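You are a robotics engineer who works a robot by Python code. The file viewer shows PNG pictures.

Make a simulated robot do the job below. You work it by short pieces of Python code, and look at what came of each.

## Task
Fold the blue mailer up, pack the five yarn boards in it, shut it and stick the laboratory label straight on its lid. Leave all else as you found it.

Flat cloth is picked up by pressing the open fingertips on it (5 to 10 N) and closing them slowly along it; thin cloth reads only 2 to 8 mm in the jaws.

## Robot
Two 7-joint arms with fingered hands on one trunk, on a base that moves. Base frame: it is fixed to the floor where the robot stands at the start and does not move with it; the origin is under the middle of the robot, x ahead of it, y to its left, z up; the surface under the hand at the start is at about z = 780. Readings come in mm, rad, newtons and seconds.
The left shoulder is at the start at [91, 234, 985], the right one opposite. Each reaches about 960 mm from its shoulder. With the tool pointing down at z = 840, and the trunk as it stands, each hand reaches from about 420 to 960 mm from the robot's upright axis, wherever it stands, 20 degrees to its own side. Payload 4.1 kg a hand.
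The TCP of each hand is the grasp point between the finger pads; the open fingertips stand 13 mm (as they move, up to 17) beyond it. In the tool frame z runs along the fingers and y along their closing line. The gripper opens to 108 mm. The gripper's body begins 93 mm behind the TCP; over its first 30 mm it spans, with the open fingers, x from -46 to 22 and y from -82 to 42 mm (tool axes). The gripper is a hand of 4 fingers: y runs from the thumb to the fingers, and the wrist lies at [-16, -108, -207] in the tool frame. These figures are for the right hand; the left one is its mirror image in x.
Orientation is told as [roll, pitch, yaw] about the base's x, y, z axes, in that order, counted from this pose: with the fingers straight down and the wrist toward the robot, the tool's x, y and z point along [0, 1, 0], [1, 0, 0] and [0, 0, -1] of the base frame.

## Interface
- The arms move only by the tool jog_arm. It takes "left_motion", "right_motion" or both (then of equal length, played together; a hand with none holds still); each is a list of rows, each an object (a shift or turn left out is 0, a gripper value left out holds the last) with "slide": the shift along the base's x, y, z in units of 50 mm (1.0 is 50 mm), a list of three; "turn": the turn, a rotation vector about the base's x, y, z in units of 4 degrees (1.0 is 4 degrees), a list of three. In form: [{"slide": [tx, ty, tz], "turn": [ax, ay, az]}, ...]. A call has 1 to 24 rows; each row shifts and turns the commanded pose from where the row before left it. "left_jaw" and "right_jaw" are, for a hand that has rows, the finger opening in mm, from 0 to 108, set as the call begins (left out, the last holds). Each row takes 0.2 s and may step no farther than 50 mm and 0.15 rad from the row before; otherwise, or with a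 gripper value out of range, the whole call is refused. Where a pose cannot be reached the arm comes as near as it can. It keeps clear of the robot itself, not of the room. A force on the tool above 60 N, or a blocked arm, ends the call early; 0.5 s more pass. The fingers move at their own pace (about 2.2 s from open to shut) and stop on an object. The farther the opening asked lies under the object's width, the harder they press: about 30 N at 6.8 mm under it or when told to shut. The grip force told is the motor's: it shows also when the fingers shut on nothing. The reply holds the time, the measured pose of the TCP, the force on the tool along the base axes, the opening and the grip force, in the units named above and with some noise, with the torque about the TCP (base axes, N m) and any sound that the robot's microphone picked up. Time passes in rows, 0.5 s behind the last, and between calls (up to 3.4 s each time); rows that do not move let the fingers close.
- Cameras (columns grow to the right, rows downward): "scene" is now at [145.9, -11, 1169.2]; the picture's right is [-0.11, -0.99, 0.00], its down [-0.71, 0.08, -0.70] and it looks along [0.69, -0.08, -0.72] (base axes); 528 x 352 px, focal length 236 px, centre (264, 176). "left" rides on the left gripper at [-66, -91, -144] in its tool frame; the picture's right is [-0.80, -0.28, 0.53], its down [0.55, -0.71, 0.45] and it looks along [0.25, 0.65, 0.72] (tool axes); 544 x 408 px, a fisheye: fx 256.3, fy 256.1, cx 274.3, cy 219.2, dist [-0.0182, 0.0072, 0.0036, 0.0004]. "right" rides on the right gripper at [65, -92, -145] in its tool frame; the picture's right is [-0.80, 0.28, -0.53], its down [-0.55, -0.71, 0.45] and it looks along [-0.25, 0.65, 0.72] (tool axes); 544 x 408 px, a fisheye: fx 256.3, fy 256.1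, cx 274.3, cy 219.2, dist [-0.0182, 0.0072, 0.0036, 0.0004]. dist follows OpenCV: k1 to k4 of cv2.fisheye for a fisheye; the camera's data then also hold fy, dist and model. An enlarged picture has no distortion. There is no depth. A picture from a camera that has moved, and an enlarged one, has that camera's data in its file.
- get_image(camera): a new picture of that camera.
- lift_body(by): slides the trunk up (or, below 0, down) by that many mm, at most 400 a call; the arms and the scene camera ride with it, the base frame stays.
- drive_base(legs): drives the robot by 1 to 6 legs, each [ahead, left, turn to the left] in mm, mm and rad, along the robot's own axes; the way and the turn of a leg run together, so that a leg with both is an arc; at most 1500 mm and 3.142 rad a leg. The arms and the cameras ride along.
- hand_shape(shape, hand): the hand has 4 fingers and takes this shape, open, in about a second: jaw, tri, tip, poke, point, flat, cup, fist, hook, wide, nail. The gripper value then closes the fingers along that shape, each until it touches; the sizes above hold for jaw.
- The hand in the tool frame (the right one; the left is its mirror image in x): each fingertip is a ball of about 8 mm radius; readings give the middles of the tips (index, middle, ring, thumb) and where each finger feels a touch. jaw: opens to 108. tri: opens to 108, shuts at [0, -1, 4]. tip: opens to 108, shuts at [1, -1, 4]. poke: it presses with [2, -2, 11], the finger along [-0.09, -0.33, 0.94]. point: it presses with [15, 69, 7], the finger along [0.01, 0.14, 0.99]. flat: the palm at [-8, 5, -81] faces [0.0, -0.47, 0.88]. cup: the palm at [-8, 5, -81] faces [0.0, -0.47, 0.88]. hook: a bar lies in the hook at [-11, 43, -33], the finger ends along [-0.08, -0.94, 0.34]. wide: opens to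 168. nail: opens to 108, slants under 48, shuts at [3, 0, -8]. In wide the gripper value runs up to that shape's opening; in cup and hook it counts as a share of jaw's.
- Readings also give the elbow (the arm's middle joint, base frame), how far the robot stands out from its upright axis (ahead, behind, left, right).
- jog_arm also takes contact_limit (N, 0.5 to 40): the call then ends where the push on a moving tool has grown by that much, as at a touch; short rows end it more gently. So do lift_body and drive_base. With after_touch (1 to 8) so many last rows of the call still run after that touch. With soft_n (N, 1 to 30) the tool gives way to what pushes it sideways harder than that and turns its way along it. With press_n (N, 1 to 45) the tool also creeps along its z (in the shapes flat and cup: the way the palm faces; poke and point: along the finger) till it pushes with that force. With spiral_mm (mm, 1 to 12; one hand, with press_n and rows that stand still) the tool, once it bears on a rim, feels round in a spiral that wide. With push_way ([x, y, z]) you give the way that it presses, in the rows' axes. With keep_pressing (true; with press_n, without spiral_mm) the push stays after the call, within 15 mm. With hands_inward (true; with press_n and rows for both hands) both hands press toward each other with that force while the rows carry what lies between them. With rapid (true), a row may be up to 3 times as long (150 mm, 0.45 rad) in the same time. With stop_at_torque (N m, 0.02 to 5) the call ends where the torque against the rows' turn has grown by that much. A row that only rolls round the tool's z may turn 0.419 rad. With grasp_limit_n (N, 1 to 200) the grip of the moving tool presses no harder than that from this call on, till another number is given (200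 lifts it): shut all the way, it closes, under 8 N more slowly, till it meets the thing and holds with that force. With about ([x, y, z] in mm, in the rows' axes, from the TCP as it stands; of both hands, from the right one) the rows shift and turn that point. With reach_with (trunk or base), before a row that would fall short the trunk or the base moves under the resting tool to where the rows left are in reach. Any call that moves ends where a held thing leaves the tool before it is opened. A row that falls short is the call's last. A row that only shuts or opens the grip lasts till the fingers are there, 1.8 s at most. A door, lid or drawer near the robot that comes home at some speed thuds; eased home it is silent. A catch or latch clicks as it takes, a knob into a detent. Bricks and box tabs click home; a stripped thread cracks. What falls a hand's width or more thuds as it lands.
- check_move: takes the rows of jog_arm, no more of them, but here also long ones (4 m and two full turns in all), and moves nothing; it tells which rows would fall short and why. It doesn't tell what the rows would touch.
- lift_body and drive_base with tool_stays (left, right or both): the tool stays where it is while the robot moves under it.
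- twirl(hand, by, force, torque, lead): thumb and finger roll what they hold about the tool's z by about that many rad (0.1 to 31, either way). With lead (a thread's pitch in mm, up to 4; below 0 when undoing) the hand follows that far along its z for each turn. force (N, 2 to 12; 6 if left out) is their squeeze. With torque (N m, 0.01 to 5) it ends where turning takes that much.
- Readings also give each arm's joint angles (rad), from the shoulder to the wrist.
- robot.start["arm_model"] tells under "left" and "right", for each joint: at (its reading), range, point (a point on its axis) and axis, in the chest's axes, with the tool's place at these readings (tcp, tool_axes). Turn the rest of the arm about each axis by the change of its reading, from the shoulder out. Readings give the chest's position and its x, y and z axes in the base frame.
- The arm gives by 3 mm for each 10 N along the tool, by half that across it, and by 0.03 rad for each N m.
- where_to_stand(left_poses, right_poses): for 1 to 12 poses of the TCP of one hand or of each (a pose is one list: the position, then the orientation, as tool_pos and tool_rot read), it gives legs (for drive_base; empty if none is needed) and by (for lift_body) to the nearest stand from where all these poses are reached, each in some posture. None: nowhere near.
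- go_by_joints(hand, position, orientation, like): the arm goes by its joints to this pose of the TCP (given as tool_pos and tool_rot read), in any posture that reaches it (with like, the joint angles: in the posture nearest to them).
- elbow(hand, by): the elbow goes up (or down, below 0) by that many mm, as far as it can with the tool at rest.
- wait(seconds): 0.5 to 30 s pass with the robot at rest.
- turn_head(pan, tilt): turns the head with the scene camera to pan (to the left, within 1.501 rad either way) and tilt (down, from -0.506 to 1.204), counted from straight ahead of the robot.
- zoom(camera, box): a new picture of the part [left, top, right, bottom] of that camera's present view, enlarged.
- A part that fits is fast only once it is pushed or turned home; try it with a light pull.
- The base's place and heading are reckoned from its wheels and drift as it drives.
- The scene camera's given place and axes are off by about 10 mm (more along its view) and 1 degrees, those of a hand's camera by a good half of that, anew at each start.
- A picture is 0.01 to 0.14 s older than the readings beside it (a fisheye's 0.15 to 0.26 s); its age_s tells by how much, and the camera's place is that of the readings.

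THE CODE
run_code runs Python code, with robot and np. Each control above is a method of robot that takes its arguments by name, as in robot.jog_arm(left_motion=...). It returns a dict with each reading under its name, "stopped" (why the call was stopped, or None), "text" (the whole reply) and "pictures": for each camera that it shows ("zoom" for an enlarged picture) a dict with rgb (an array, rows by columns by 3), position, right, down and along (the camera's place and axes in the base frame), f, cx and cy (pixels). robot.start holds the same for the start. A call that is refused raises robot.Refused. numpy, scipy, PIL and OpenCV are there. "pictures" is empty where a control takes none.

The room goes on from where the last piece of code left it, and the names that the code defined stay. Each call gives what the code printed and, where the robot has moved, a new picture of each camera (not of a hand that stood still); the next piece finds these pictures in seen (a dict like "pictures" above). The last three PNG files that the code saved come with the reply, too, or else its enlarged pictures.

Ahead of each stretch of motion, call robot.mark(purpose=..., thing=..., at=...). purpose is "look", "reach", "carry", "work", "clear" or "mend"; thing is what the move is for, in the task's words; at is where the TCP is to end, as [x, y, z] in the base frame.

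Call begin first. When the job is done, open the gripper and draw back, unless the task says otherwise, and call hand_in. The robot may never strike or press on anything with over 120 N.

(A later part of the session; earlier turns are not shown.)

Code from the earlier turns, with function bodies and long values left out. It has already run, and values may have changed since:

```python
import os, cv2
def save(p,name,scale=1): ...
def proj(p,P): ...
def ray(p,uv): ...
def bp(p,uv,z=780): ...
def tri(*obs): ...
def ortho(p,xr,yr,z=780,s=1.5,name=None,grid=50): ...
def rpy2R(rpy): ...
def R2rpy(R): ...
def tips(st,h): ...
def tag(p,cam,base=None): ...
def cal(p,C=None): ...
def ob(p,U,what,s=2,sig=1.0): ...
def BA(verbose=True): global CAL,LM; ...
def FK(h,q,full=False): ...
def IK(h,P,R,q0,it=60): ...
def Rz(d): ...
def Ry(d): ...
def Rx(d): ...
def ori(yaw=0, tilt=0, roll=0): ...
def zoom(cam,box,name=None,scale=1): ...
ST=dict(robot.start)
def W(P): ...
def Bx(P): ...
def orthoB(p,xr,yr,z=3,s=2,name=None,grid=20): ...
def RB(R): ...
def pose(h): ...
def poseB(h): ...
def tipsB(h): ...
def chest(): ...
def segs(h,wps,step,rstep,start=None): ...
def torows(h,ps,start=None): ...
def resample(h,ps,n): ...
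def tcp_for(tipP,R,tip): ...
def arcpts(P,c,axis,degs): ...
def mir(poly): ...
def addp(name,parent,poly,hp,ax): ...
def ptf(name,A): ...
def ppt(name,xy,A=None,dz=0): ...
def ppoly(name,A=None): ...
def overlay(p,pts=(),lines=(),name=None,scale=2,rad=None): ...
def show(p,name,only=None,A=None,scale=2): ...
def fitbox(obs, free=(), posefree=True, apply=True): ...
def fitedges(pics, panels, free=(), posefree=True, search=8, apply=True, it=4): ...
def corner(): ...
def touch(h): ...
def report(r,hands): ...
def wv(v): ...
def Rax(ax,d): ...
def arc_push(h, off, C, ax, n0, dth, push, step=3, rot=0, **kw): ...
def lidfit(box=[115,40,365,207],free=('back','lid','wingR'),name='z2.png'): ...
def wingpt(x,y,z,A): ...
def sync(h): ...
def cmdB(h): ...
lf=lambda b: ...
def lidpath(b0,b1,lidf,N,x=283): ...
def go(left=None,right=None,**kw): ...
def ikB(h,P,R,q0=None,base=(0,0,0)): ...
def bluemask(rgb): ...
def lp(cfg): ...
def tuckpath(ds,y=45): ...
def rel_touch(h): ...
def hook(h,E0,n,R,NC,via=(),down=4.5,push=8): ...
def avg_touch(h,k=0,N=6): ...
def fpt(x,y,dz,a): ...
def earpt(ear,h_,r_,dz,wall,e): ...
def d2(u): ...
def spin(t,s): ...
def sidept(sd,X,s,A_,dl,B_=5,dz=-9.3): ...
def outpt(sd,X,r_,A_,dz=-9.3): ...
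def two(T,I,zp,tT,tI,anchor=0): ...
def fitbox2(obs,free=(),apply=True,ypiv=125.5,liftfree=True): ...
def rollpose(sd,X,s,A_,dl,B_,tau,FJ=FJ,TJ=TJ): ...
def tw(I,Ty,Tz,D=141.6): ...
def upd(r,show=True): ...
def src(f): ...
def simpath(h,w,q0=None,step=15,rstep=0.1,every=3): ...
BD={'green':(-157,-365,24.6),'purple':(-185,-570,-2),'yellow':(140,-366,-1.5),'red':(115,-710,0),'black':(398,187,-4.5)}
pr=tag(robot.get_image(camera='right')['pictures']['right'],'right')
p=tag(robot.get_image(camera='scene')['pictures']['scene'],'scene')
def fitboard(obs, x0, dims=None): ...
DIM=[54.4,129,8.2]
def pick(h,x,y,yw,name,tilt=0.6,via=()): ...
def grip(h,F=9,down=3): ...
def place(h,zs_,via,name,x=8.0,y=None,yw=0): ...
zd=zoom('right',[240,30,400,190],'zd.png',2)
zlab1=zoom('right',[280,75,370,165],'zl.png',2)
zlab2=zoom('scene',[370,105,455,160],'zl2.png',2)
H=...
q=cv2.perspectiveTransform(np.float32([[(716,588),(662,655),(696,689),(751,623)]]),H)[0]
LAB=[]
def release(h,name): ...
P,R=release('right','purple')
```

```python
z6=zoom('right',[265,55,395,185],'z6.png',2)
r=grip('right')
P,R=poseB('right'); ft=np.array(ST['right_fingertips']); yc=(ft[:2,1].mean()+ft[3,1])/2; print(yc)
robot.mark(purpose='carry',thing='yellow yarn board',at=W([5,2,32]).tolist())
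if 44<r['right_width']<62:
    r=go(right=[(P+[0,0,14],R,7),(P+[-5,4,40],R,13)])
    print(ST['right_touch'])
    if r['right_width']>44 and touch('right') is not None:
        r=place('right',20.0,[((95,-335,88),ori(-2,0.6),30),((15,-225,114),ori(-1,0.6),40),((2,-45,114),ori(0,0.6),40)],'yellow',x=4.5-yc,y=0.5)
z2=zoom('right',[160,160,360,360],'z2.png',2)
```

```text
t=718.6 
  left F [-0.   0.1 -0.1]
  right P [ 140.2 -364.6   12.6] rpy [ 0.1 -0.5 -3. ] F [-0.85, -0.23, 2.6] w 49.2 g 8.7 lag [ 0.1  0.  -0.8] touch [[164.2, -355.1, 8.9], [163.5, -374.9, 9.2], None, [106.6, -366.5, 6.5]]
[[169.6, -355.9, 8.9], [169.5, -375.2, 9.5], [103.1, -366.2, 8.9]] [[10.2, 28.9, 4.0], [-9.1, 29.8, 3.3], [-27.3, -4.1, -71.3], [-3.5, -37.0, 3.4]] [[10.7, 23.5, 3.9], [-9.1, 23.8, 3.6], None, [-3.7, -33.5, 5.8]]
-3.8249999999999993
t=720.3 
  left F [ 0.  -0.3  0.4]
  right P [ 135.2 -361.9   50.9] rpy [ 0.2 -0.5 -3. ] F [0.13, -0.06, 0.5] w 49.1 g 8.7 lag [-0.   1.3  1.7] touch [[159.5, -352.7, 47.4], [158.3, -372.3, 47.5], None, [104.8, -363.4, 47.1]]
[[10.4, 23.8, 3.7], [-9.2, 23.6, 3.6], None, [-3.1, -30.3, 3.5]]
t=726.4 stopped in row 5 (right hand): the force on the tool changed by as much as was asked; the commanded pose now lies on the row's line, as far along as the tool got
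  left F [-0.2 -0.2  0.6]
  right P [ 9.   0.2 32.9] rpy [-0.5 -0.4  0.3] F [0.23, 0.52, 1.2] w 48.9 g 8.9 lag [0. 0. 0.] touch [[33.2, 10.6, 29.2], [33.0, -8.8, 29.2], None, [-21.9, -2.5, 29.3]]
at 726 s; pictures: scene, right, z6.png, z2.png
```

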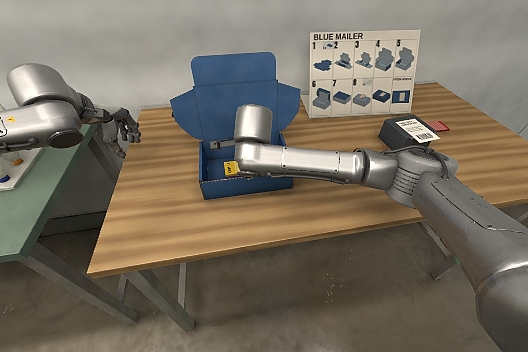

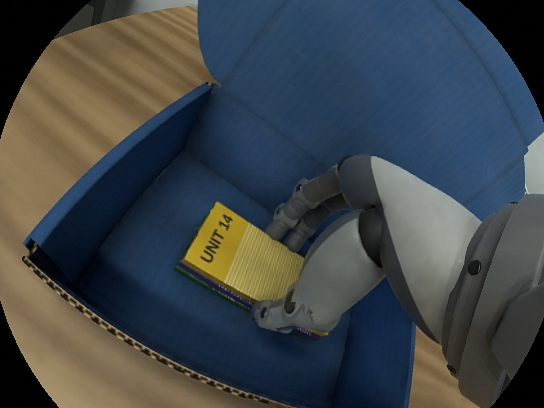

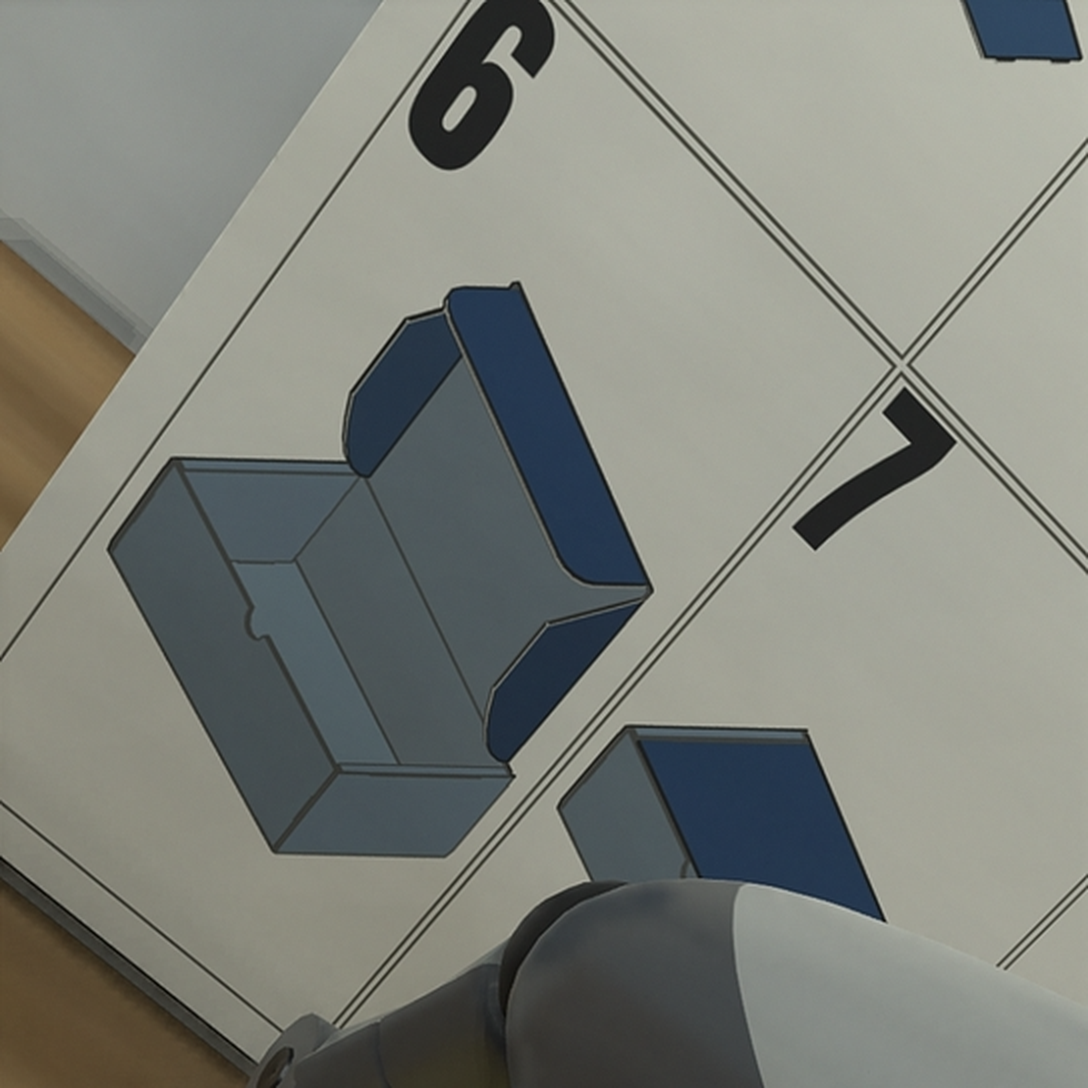

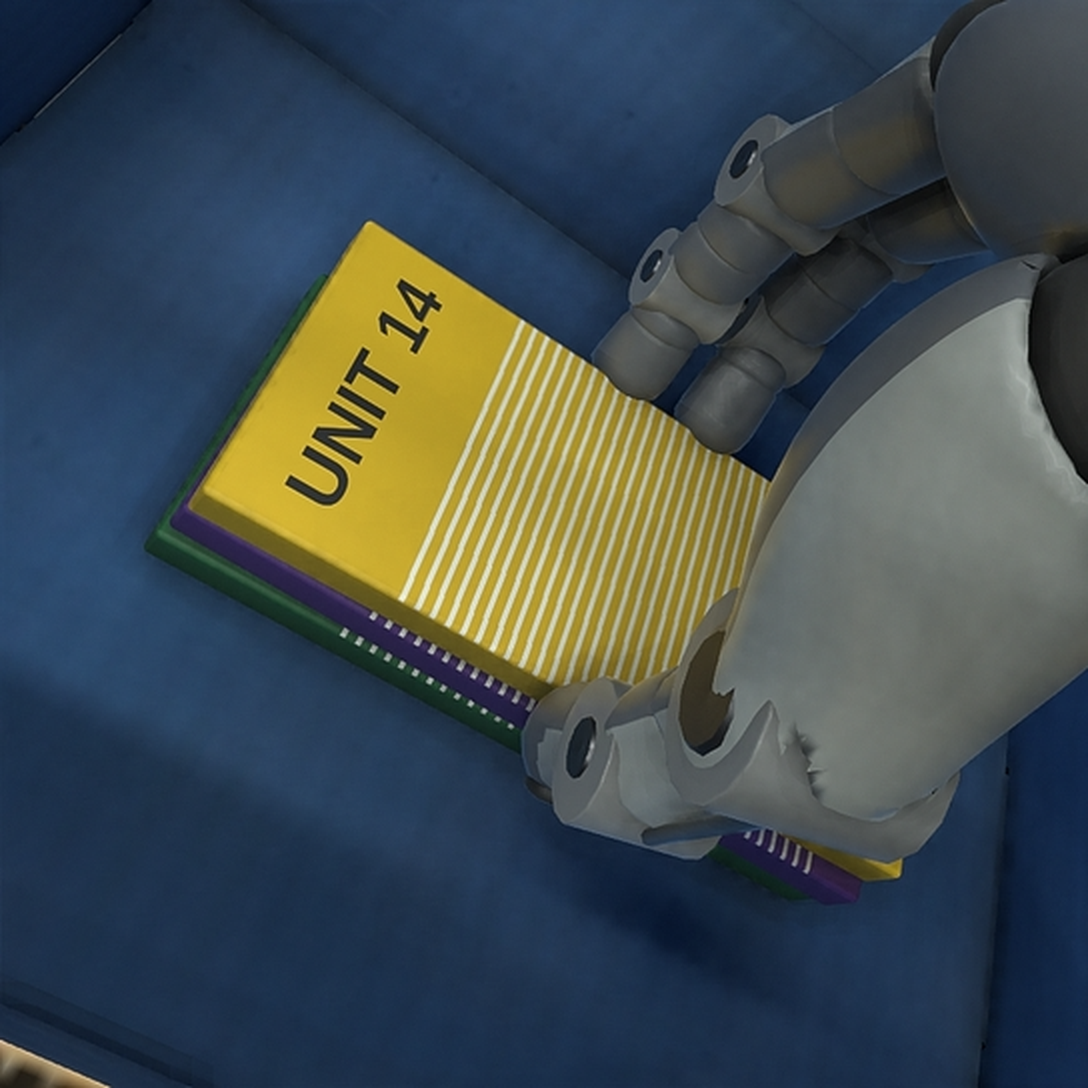

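```python
save(pr,'r.png',2)
cp,cR=chest()
for uv in [(25,210),(100,560),(75,690),(48,712),(108,600)]:
    print(uv,[ (cR.T@(bp(cal(pr),np.array(uv)/2,z)-[cp[0],cp[1],0]))[:2].round().tolist() for z in (50,150,250,350)])
for uv in [(372,661),(388,655)]:
    print((cR.T@(bp(cal(p),np.array(uv)/2,0)-[cp[0],cp[1],0])).round())
print(robot.start['text'][:1500])
```

```text
(25, 210) [[257.0, 883.0], [272.0, 749.0], [287.0, 616.0], [303.0, 483.0]]
(100, 560) [[257.0, -71.0], [272.0, -104.0], [287.0, -138.0], [303.0, -171.0]]
(75, 690) [[102.0, -247.0], [134.0, -262.0], [165.0, -276.0], [197.0, -291.0]]
(48, 712) [[32.0, -256.0], [71.0, -270.0], [110.0, -283.0], [149.0, -297.0]]
(108, 600) [[240.0, -141.0], [257.0, -167.0], [274.0, -193.0], [291.0, -219.0]]
[441. 316.   2.]
[449. 280.   2.]
clock: 0.0
left_tool_pos: [635.5, 224.6, 1040.6]
left_tool_rot: [0.0, 0.0, 0.001]
left_ft_force: [0.3, 0.1, 0.5]
left_ft_torque: [-0.02, 0.0, -0.02]
left_width: 107.5
left_grasp_force: 0.1
left_shape: jaw
left_fingertips: [[-9.1, 61.3, 3.9], [10.1, 61.8, 3.9], [27.6, 62.2, -0.3], [7.0, -60.7, 2.4]]
left_joint angles: [1.363, 0.976, -0.518, 1.963, 1.22, -1.946, 1.04]
left_elbow: [399.6, 463.4, 1015.1]
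right_tool_pos: [623.6, -318.8, 1025.6]
right_tool_rot: [-0.002, 0.003, 0.001]
right_ft_force: [-0.2, -0.5, 0.0]
right_ft_torque: [0.0, 0.0, -0.01]
right_width: 107.8
right_grasp_force: 0.1
right_shape: jaw
right_fingertips: [[9.4, 61.6, 4.1], [-9.6, 62.1, 4.2], [-28.1, 61.8, -0.2], [-7.0, -61.1, 1.7]]
right_joint angles: [1.381, 1.302, -0.623, 1.593, -1.77, 1.653, -2.585]
right_elbow: [314.5, -539.2, 1063.0]
trunk travel left (down, up): [-475.0, 465.0]
robot x, y, heading: [0.5, -1.4, -0.001]
stands out: [717.0, 289.0, 543.0, 616.0]
chest position: [4.1, -0.7, 968.9]
chest axes: [[1.0, 0.0, -0.0043], [0.0, 1.0, 0.0005], [0.0043, -0.0005, 1.0]]
head pan, tilt: [-0.115, 0.794]
at 726 s; pictures: r.png
```

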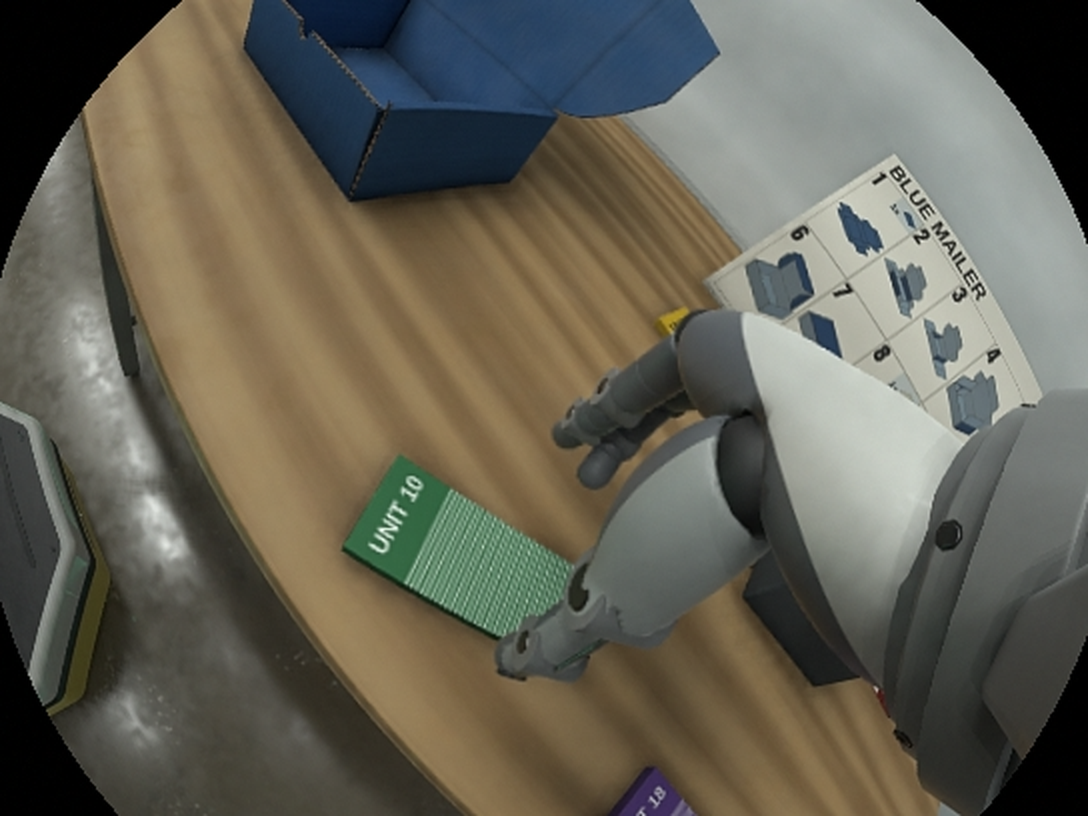

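```python
P,R=release('right','yellow')
robot.mark(purpose='reach',thing='red yarn board',at=W([116,-711,12]).tolist())
w=[(P+[0,0,22],R,12),((2,-6,104),R,30),((-15,-200,120),ori(-1,0.6),45),((-32,-672,128),ori(-1.3,0.6),45)]
r=go(right=w)
print(poseB('left')[0],poseB('right')[0])
p0=tag(robot.get_image(camera='scene')['pictures']['scene'],'scene')
r=upd(robot.drive_base(legs=[[150,-25,0]]),False); print(r['stopped'],r['robot x, y, heading']); sync('left'); sync('right')
print(poseB('left')[0],poseB('right')[0])
p=tag(robot.get_image(camera='scene')['pictures']['scene'],'scene'); show(p,'s.png')
pr=tag(robot.get_image(camera='right')['pictures']['right'],'right'); pl=tag(robot.get_image(camera='left')['pictures']['left'],'left')
o=orthoB(pr,(30,200),(-810,-610),z=8.2,s=4,name='o.png',grid=10)
o=orthoB(pl,(320,490),(90,290),z=8.2,s=4,name='o2.png',grid=10)
```

```text
t=733.1 
  left F [ 0.2 -0.  -0.2]
  right P [ -29.8 -671.4  129.3] rpy [ 0.5 -0.7 -1.6] F [0.32, 0.55, 0.2] w 71.7 g 0.1 lag [-2.2 -0.6 -1.3] touch None
[ 48.6 307.2 116.2] [ -29.8 -671.4  129.3]
None [147.1, 431.4, -0.426]
[195.9 274.5 116.6] [ 115.9 -705.6  130.8]
at 735 s; pictures: scene, right, left, s.png, o.png, o2.png
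```

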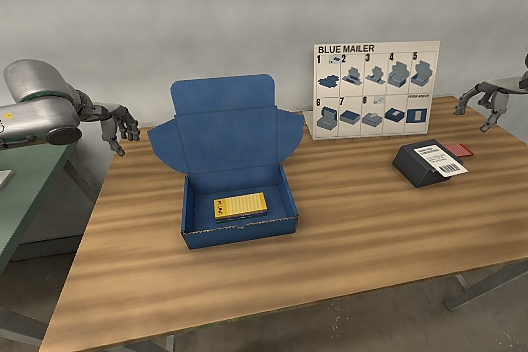

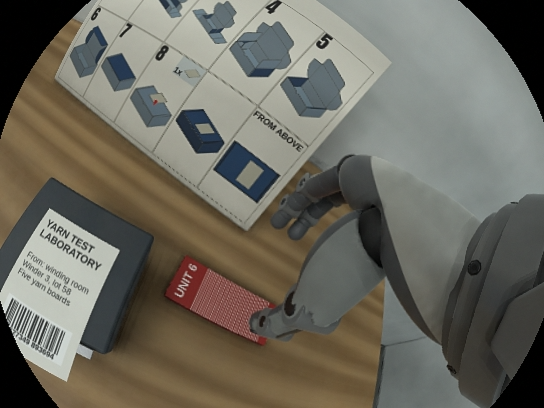

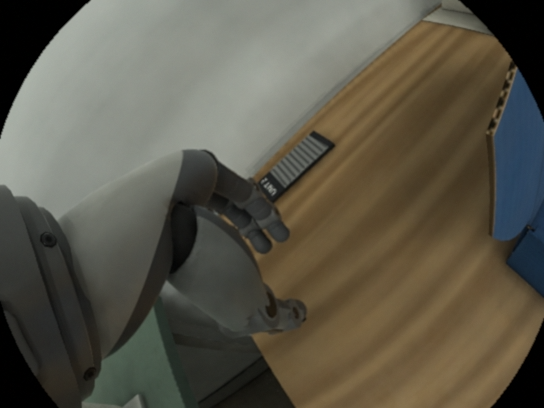

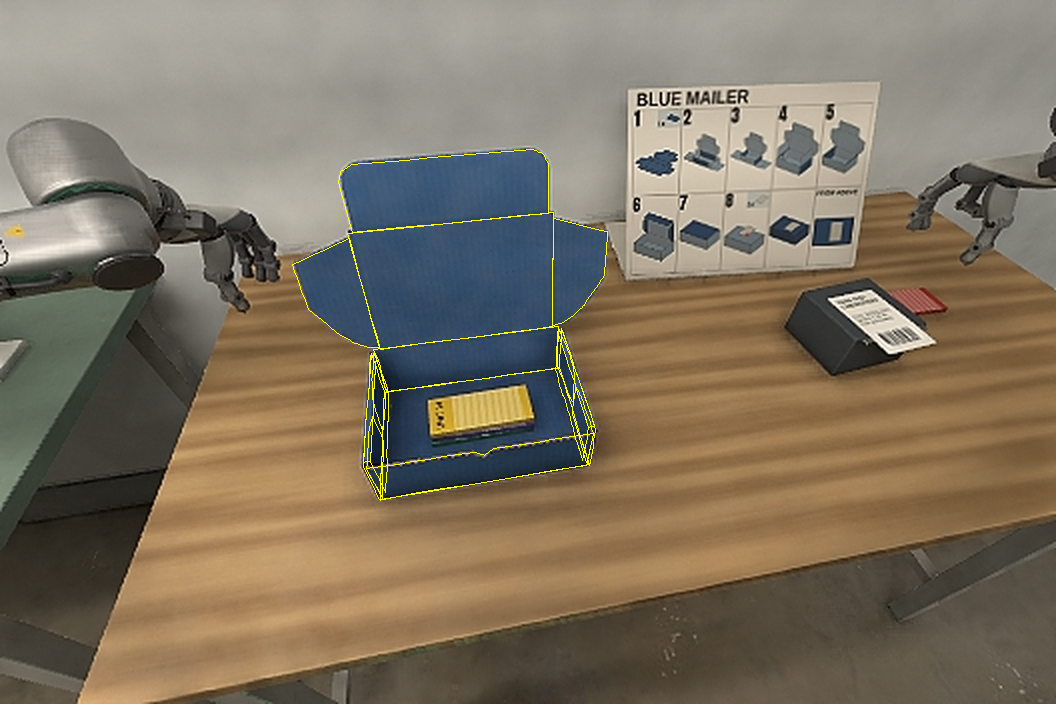

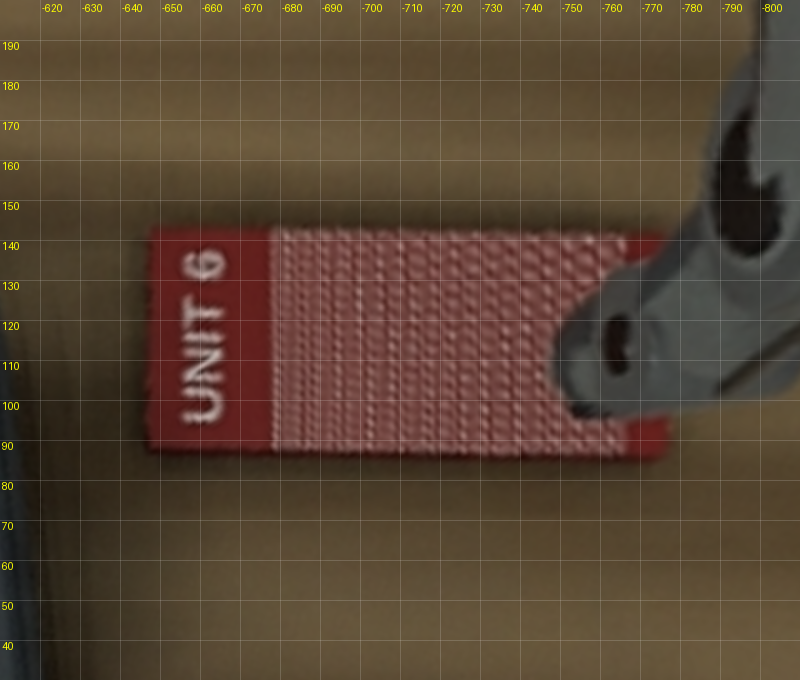

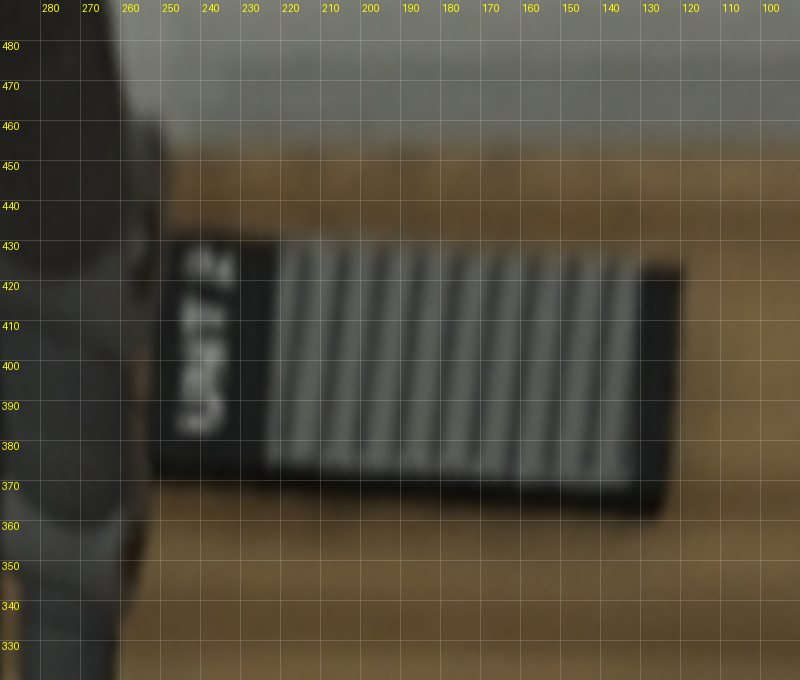

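```python
zw=zoom('left',[170,310,310,408],'zw.png',2)
zw2=zoom('right',[360,280,480,400],'zw2.png',2)
zlab3=zoom('right',[0,170,200,400],'zl.png',2)
zi=zoom('right',[205,128,290,213])
```

```text
at 735 s; pictures: zw.png, zw2.png, zl.png
```

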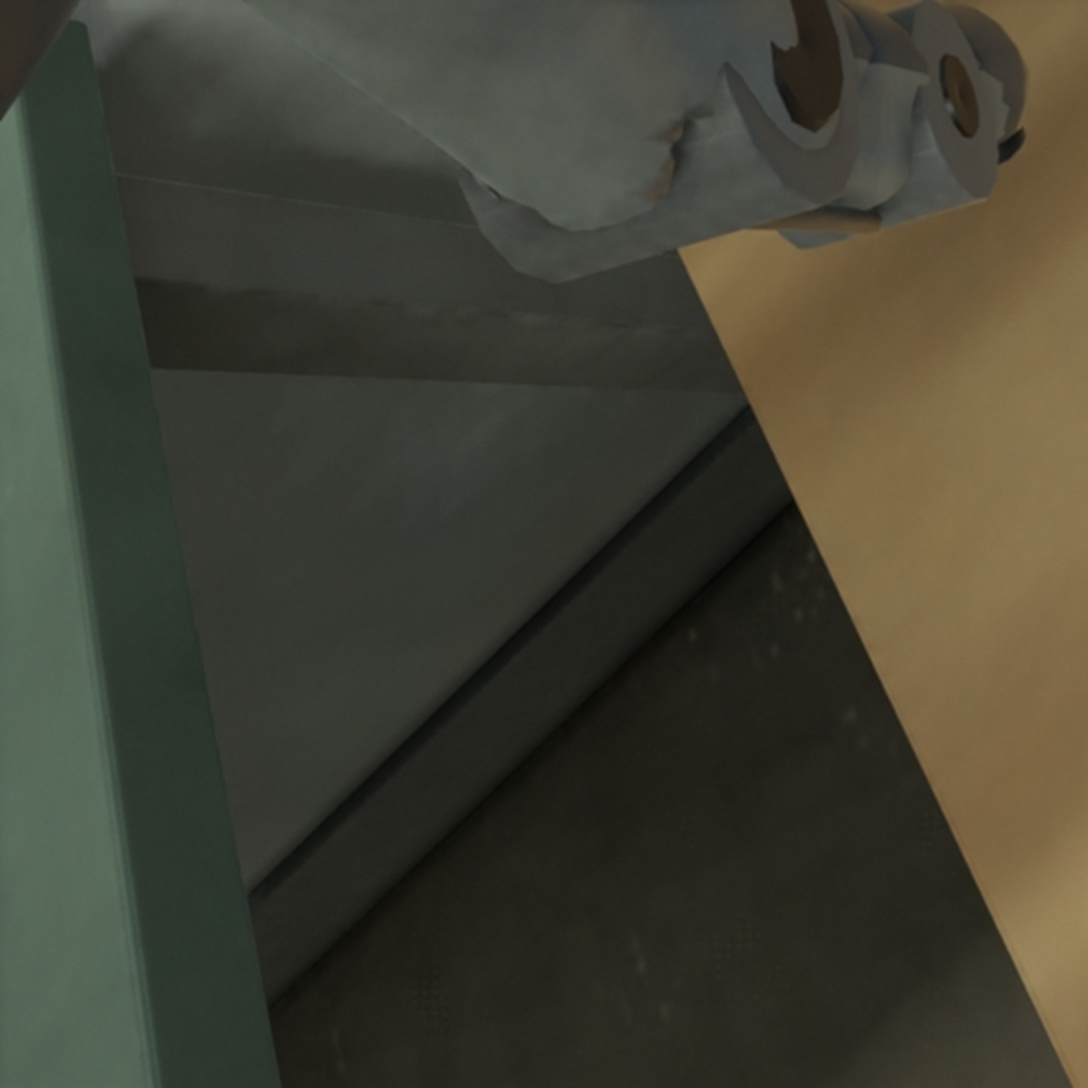

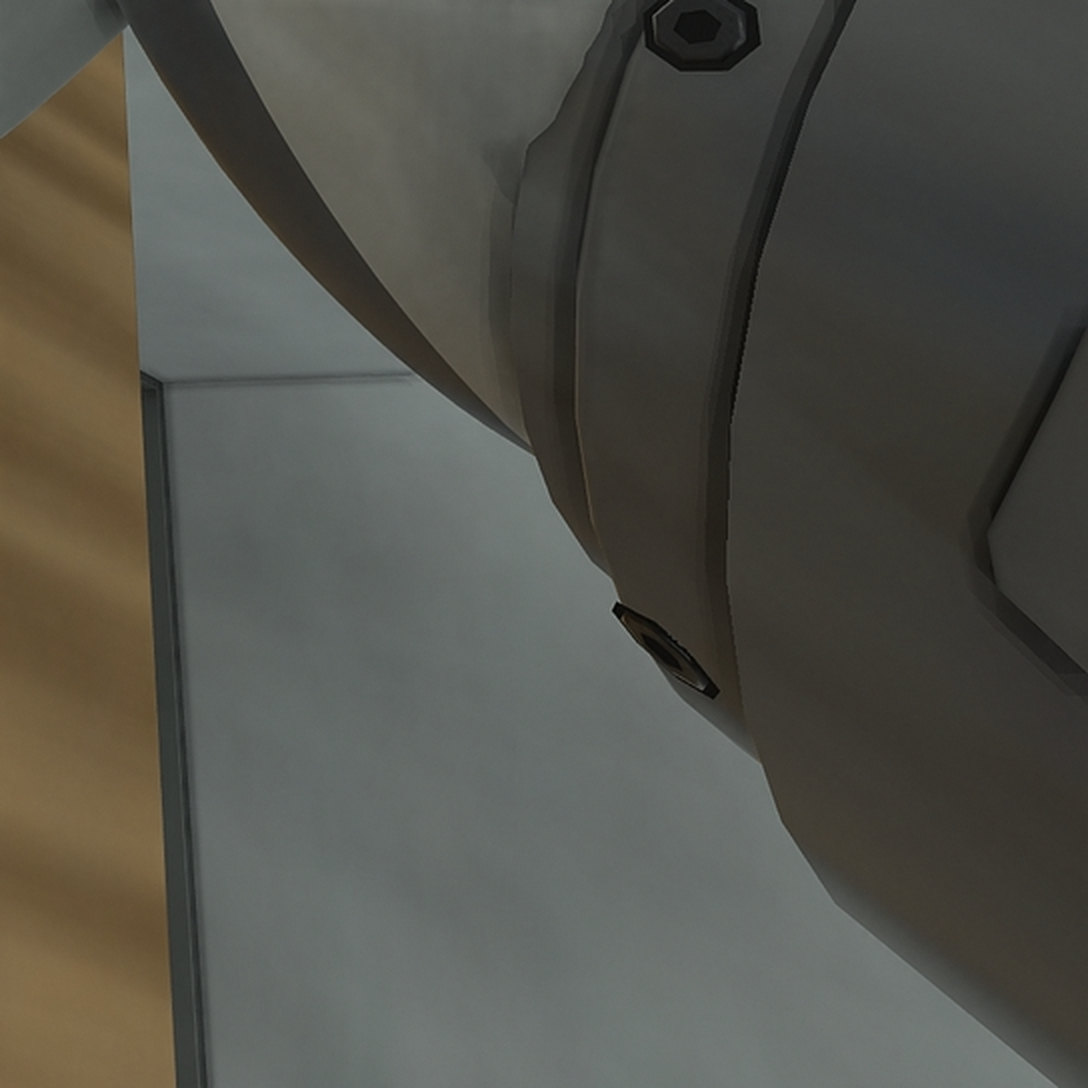

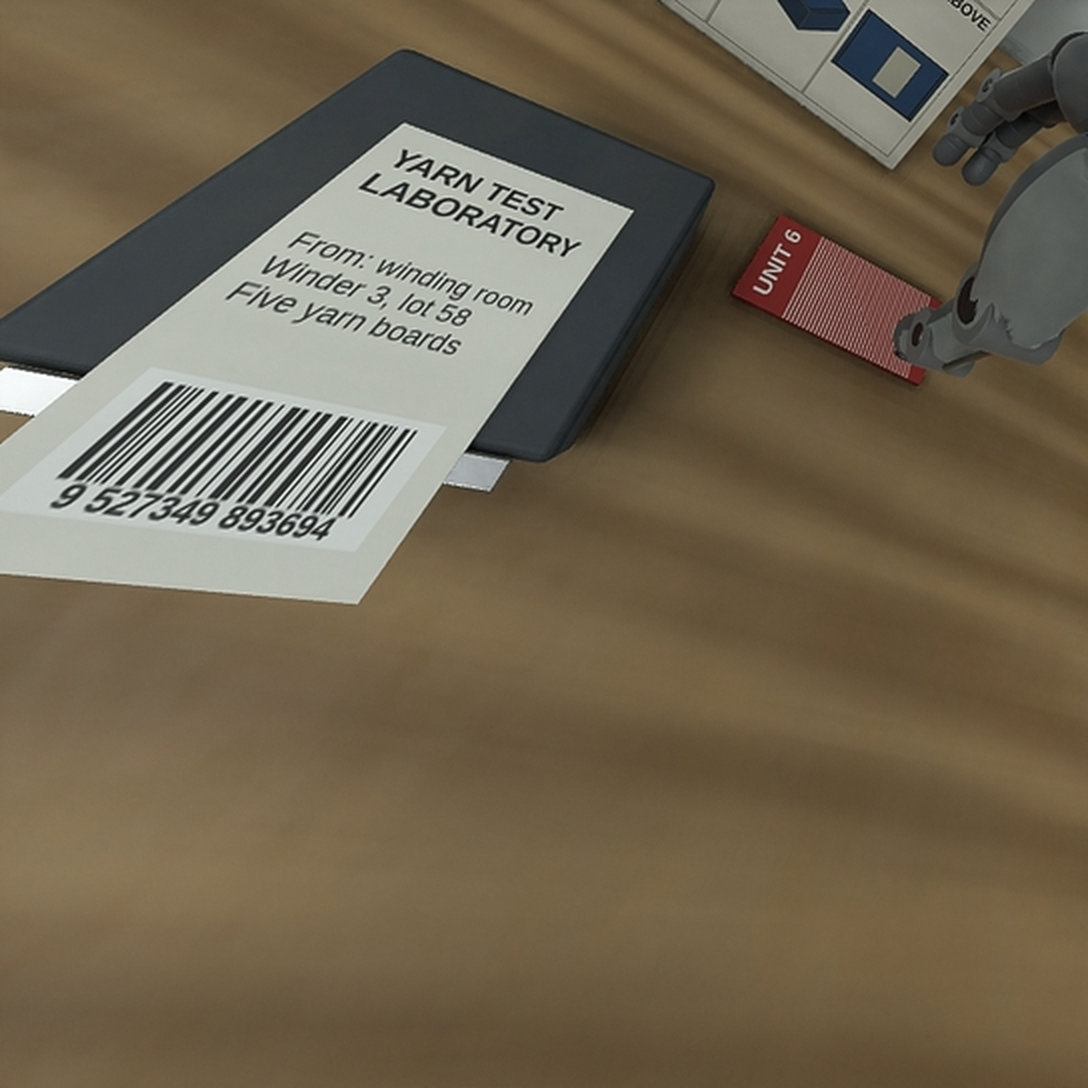

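```python
for uv in [(272,1010),(793,503)]: print(Bx(bp(cal(zw),np.array(uv)/2,0)).round())
for uv in [(22,523),(160,493)]: print(Bx(bp(cal(p),np.array(uv)/2,0)).round())
for a,b,c in [((296,185),(313,217),(404,123)),((698,517),(549,174),(634,211)),((713,1003),(870,419),(359,604))]:
    X,res=tri((cal(zlab1),np.array(a)/2),(cal(zlab3),np.array(c)/2)); print(Bx(X).round(1),np.round(res,1))
for P in [(380,205,90),(399,184,40),(399,184,12)]:
    print(ikB('left',np.array(P,float),ori(-4)))
print(ikB('right',np.array([115,-710,12.]),ori(-1)), Bx(np.array(ST['left_elbow'])))
```

```text
[ 461. 1387. -780.]
[ 465.  834. -780.]
[ 465. 1315. -780.]
[ 494.  961. -780.]
[  74.5 -517.7   80.6] [2.1 2.1]
[  82.1 -592.9   80.7] [2. 2.]
[ -29.5 -604.8   79.5] [1.8 1.8]
(array([ 1.4,  0.7, -1.3,  1. ,  1.1, -1. ,  0.7]), 'err 0/0 margin 0.97(j4) elbow [-44. 360. 302.] wrist [273. 229. 297.]')
(array([ 1.3,  0.5, -1.3,  0.8,  1.1, -0.9,  0.6]), 'err 0/0 margin 0.72(j4) elbow [-37. 304. 273.] wrist [292. 208. 247.]')
(array([ 1.3,  0.5, -1.3,  0.7,  1.1, -0.8,  0.6]), 'err 0/0 margin 0.66(j4) elbow [-38. 293. 258.] wrist [292. 208. 219.]')
(array([ 0.7,  1.2, -0.6,  1. ,  1.5, -0.9, -0.3]), 'err 0/0 margin 0.98(j4) elbow [-293. -559.  253.] wrist [   6. -724.  219.]') [-161.9  550.8  351.6]
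at 735 s; pictures: none, as the robot has not moved
```

```python
robot.mark(purpose='reach',thing='red and black yarn boards',at=W([115,-710,12]).tolist())
r=upd(robot.hand_shape(shape='tri',hand='left'),False); sync('left'); sync('right')
Rr=ori(-0.8,0.6); Pr=np.array([115,-710,0.]); Rl=ori(-4,0.6)
wl=[((300,240,100),ori(-9,0.6),28),((372,196,72),Rl,22),((390,185,52),Rl,14)]
wr=[(Pr+[0,0,60],Rr,16),(Pr+[0,0,36],Rr,12),(Pr+[0,0,19],Rr,9)]
r=go(left=wl,right=wr,left_jaw=68,right_jaw=72); sync('left'); sync('right')
r=go(right=[(Pr+[0,0,8],Rr,2.2)],contact_limit=2); print(tipsB('right').round(1)[[0,1,3]].tolist())
z2=zoom('right',[160,160,360,360],'z2.png',2)
pl=tag(robot.get_image(camera='left')['pictures']['left'],'left')
zk=zoom('left',[220,150,400,330],'zk.png',2)
o=orthoB(zk,(340,490),(90,290),z=8.2,s=4,name='o2.png',grid=10)
```

```text
t=739.0 
  left P [389.5 184.2  52.1] rpy [-0.1 -0.6 -4.2] F [0.17, 0.39, 0.0] w 67.7 g 0.2 lag [ 0.5  0.8 -0.1] touch None
  right P [ 114.8 -711.3   19.5] rpy [ 0.1 -0.6 -1. ] F [-0.21, 0.56, -0.3] w 71.7 g 0.1 lag [ 0.2  1.3 -0.5] touch None
t=740.8 stopped in row 6 (right hand): the force on the tool changed by as much as was asked; the commanded pose now lies on the row's line, as far along as the tool got
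  left F [ 0.5 -0.   0.1]
  right P [ 114.7 -709.4   13.1] rpy [ 0.1 -0.6 -1. ] F [0.28, 0.11, 0.4] w 71.7 g 0.1 lag [0. 0. 0.] touch None
[[157.8, -699.1, 9.9], [159.0, -720.1, 9.4], [70.5, -714.0, 9.4]]
at 741 s; pictures: scene, right, left, z2.png, zk.png, o2.png
```

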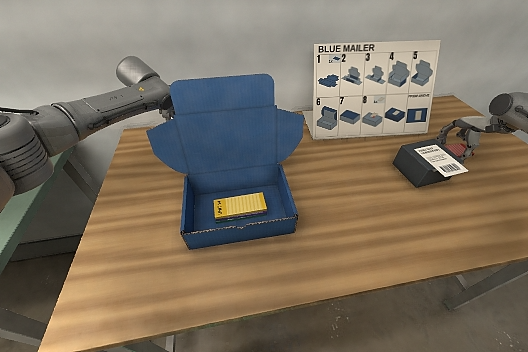

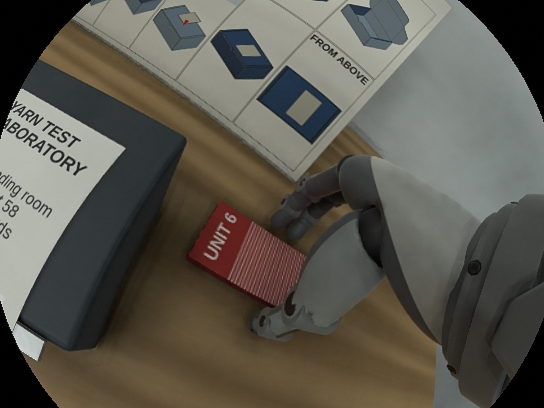

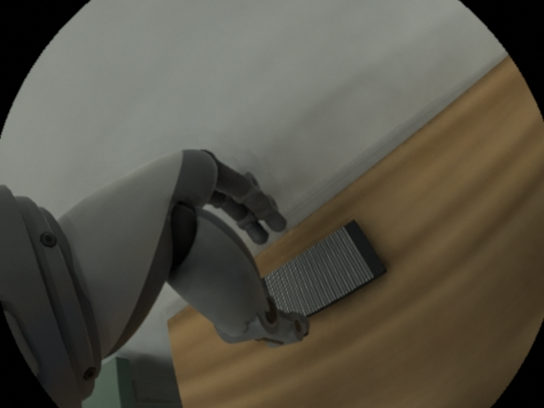

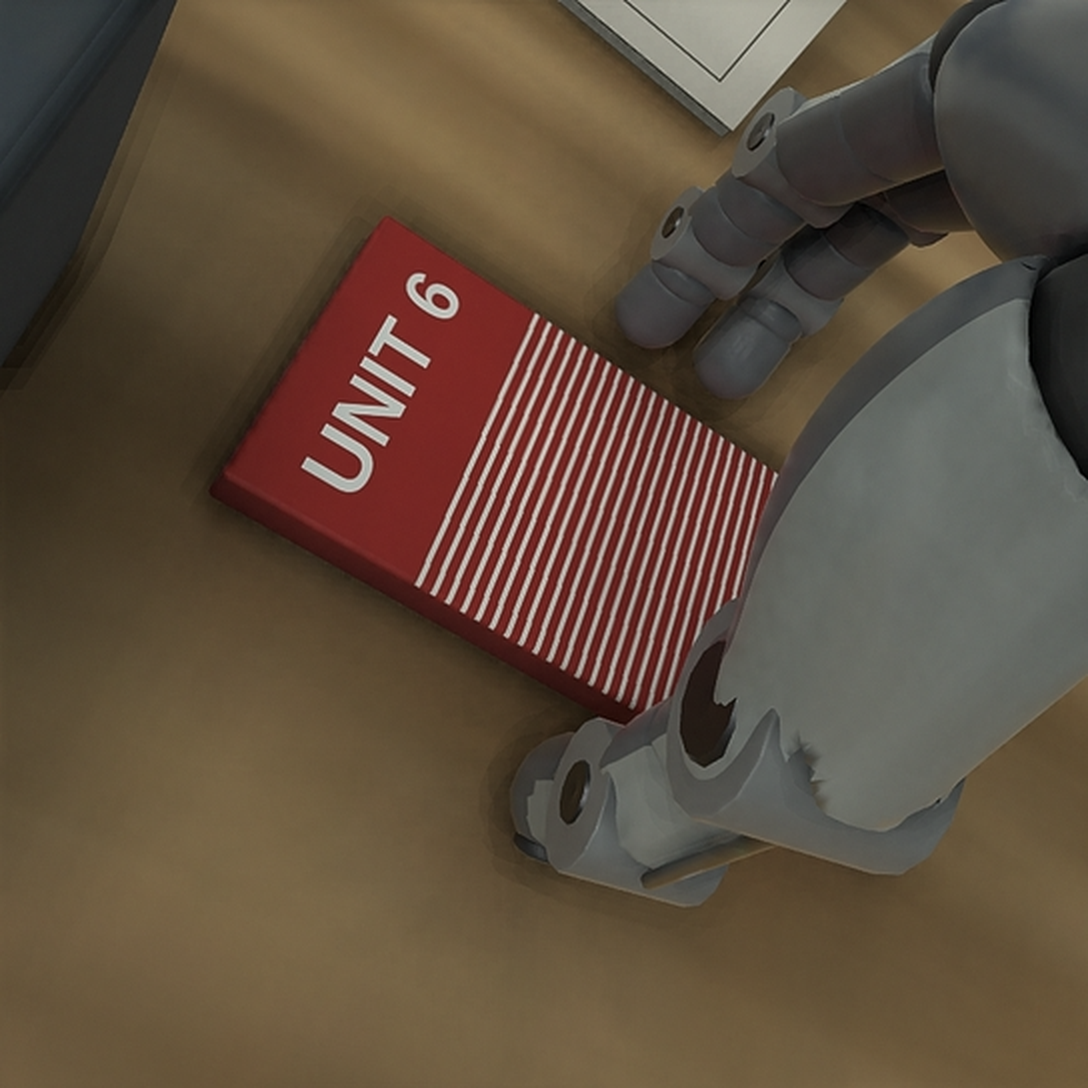

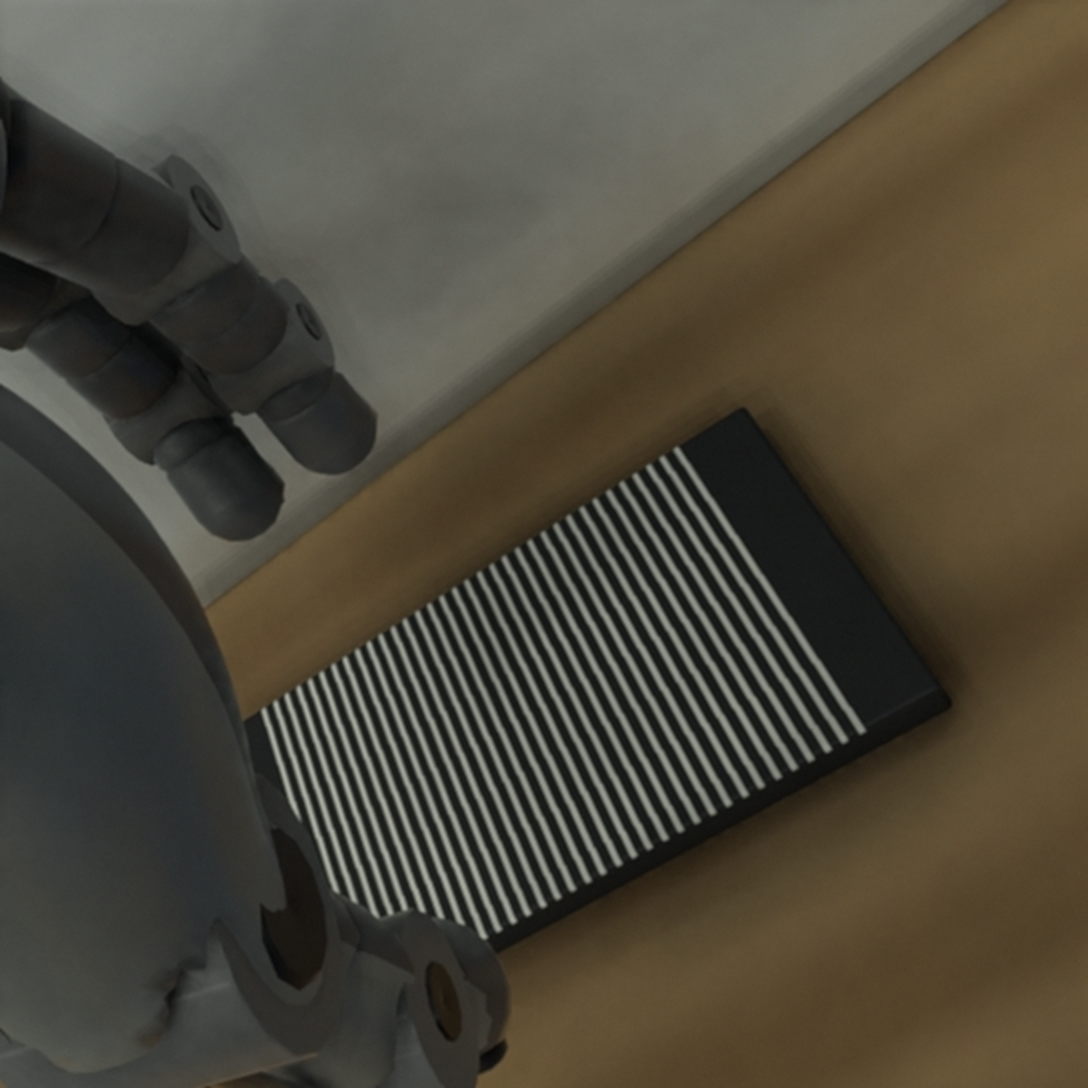

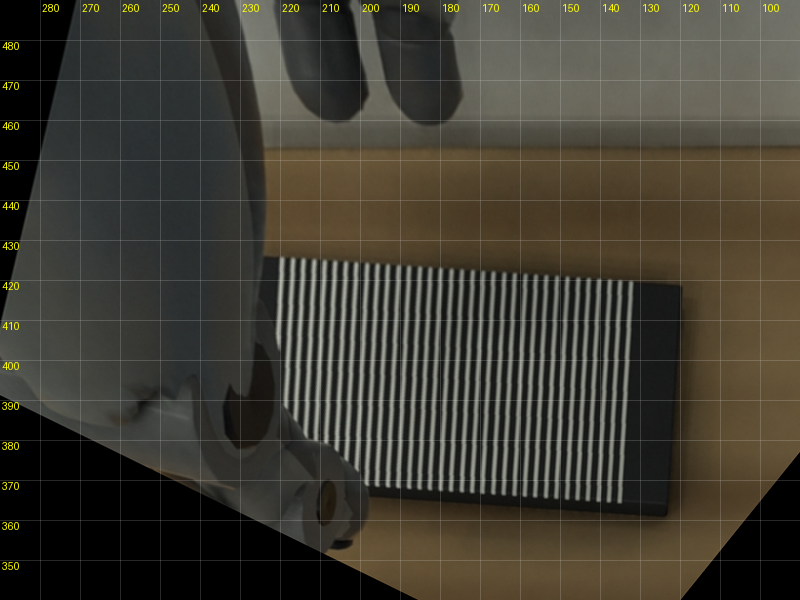

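```python
r=grip('right')
P,R=poseB('right'); ft=np.array(ST['right_fingertips']); yc=(ft[:2,1].mean()+ft[3,1])/2; print(yc)
robot.mark(purpose='carry',thing='red yarn board',at=W([5,2,41]).tolist())
if 44<r['right_width']<62:
    r=go(right=[(P+[0,0,14],R,7),(P+[0,0,45],R,15)])
    print(ST['right_touch'])
    if r['right_width']>44 and touch('right') is not None:
        w=[((112,-703,96),ori(-1,0.6),20),((100,-660,122),ori(-1,0.6),30),((15,-240,122),ori(0,0.6),42),((2,-45,116),ori(0,0.6),40)]
        go(right=w+[((5,0,41),ori(0,0.6))],check=True)
        r=place('right',28.2,w,'red',x=4.0-yc,y=1.5)
z2=zoom('right',[160,160,360,360],'z2.png',2)
```

```text
t=743.1 
  left F [0.2 0.  0.1]
  right P [ 114.8 -709.7   13.1] rpy [-0.3 -0.4 -0.3] F [-0.36, -0.5, 3.24] w 49.3 g 8.9 lag [ 0.1  0.1 -1. ] touch [[140.2, -700.1, 8.1], [140.0, -719.0, 9.3], None, [82.8, -711.8, 6.7]]
[[146.1, -701.5, 10.1], [146.7, -718.5, 8.4], [78.9, -712.3, 9.8]] [[8.4, 31.2, 3.2], [-8.6, 31.9, 5.0], [-27.1, -5.8, -69.3], [-2.8, -35.9, 3.1]] [[9.7, 25.3, 5.1], [-9.2, 25.2, 4.0], None, [-2.3, -32.1, 6.2]]
-2.1750000000000007
t=744.8 
  left F [0.2 0.4 1.4]
  right P [ 115.1 -708.6   57.7] rpy [-0.3 -0.5 -0.5] F [-0.34, -0.24, -0.3] w 49.3 g 9.6 lag [-0.2 -1.1  0.4] touch [[139.8, -699.9, 52.6], [140.1, -718.0, 53.6], None, [85.5, -710.7, 54.2]]
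[[9.0, 24.6, 5.3], [-9.1, 25.1, 4.3], None, [-2.4, -29.6, 3.3]]
23 rows: every row is in reach
right fingertips at the last pose, as now bent (base frame): [[655.0, 216.0, 817.0], [649.0, 199.0, 817.0], [609.0, 195.0, 892.0], [589.0, 229.0, 817.0]]
t=753.1 stopped in row 4 (right hand): the force on the tool changed by as much as was asked; the commanded pose now lies on the row's line, as far along as the tool got
  left F [ 0.3 -0.6  1.2]
  right P [ 6.2  1.5 43.1] rpy [ 0.1 -0.9 -0.2] F [-0.13, 0.06, 0.6] w 49.2 g 9.2 lag [0. 0. 0.] touch [[31.0, 11.8, 39.7], [32.0, -7.1, 40.2], None, [-23.1, -1.3, 38.5]]
at 753 s; pictures: scene, right, z2.png
```

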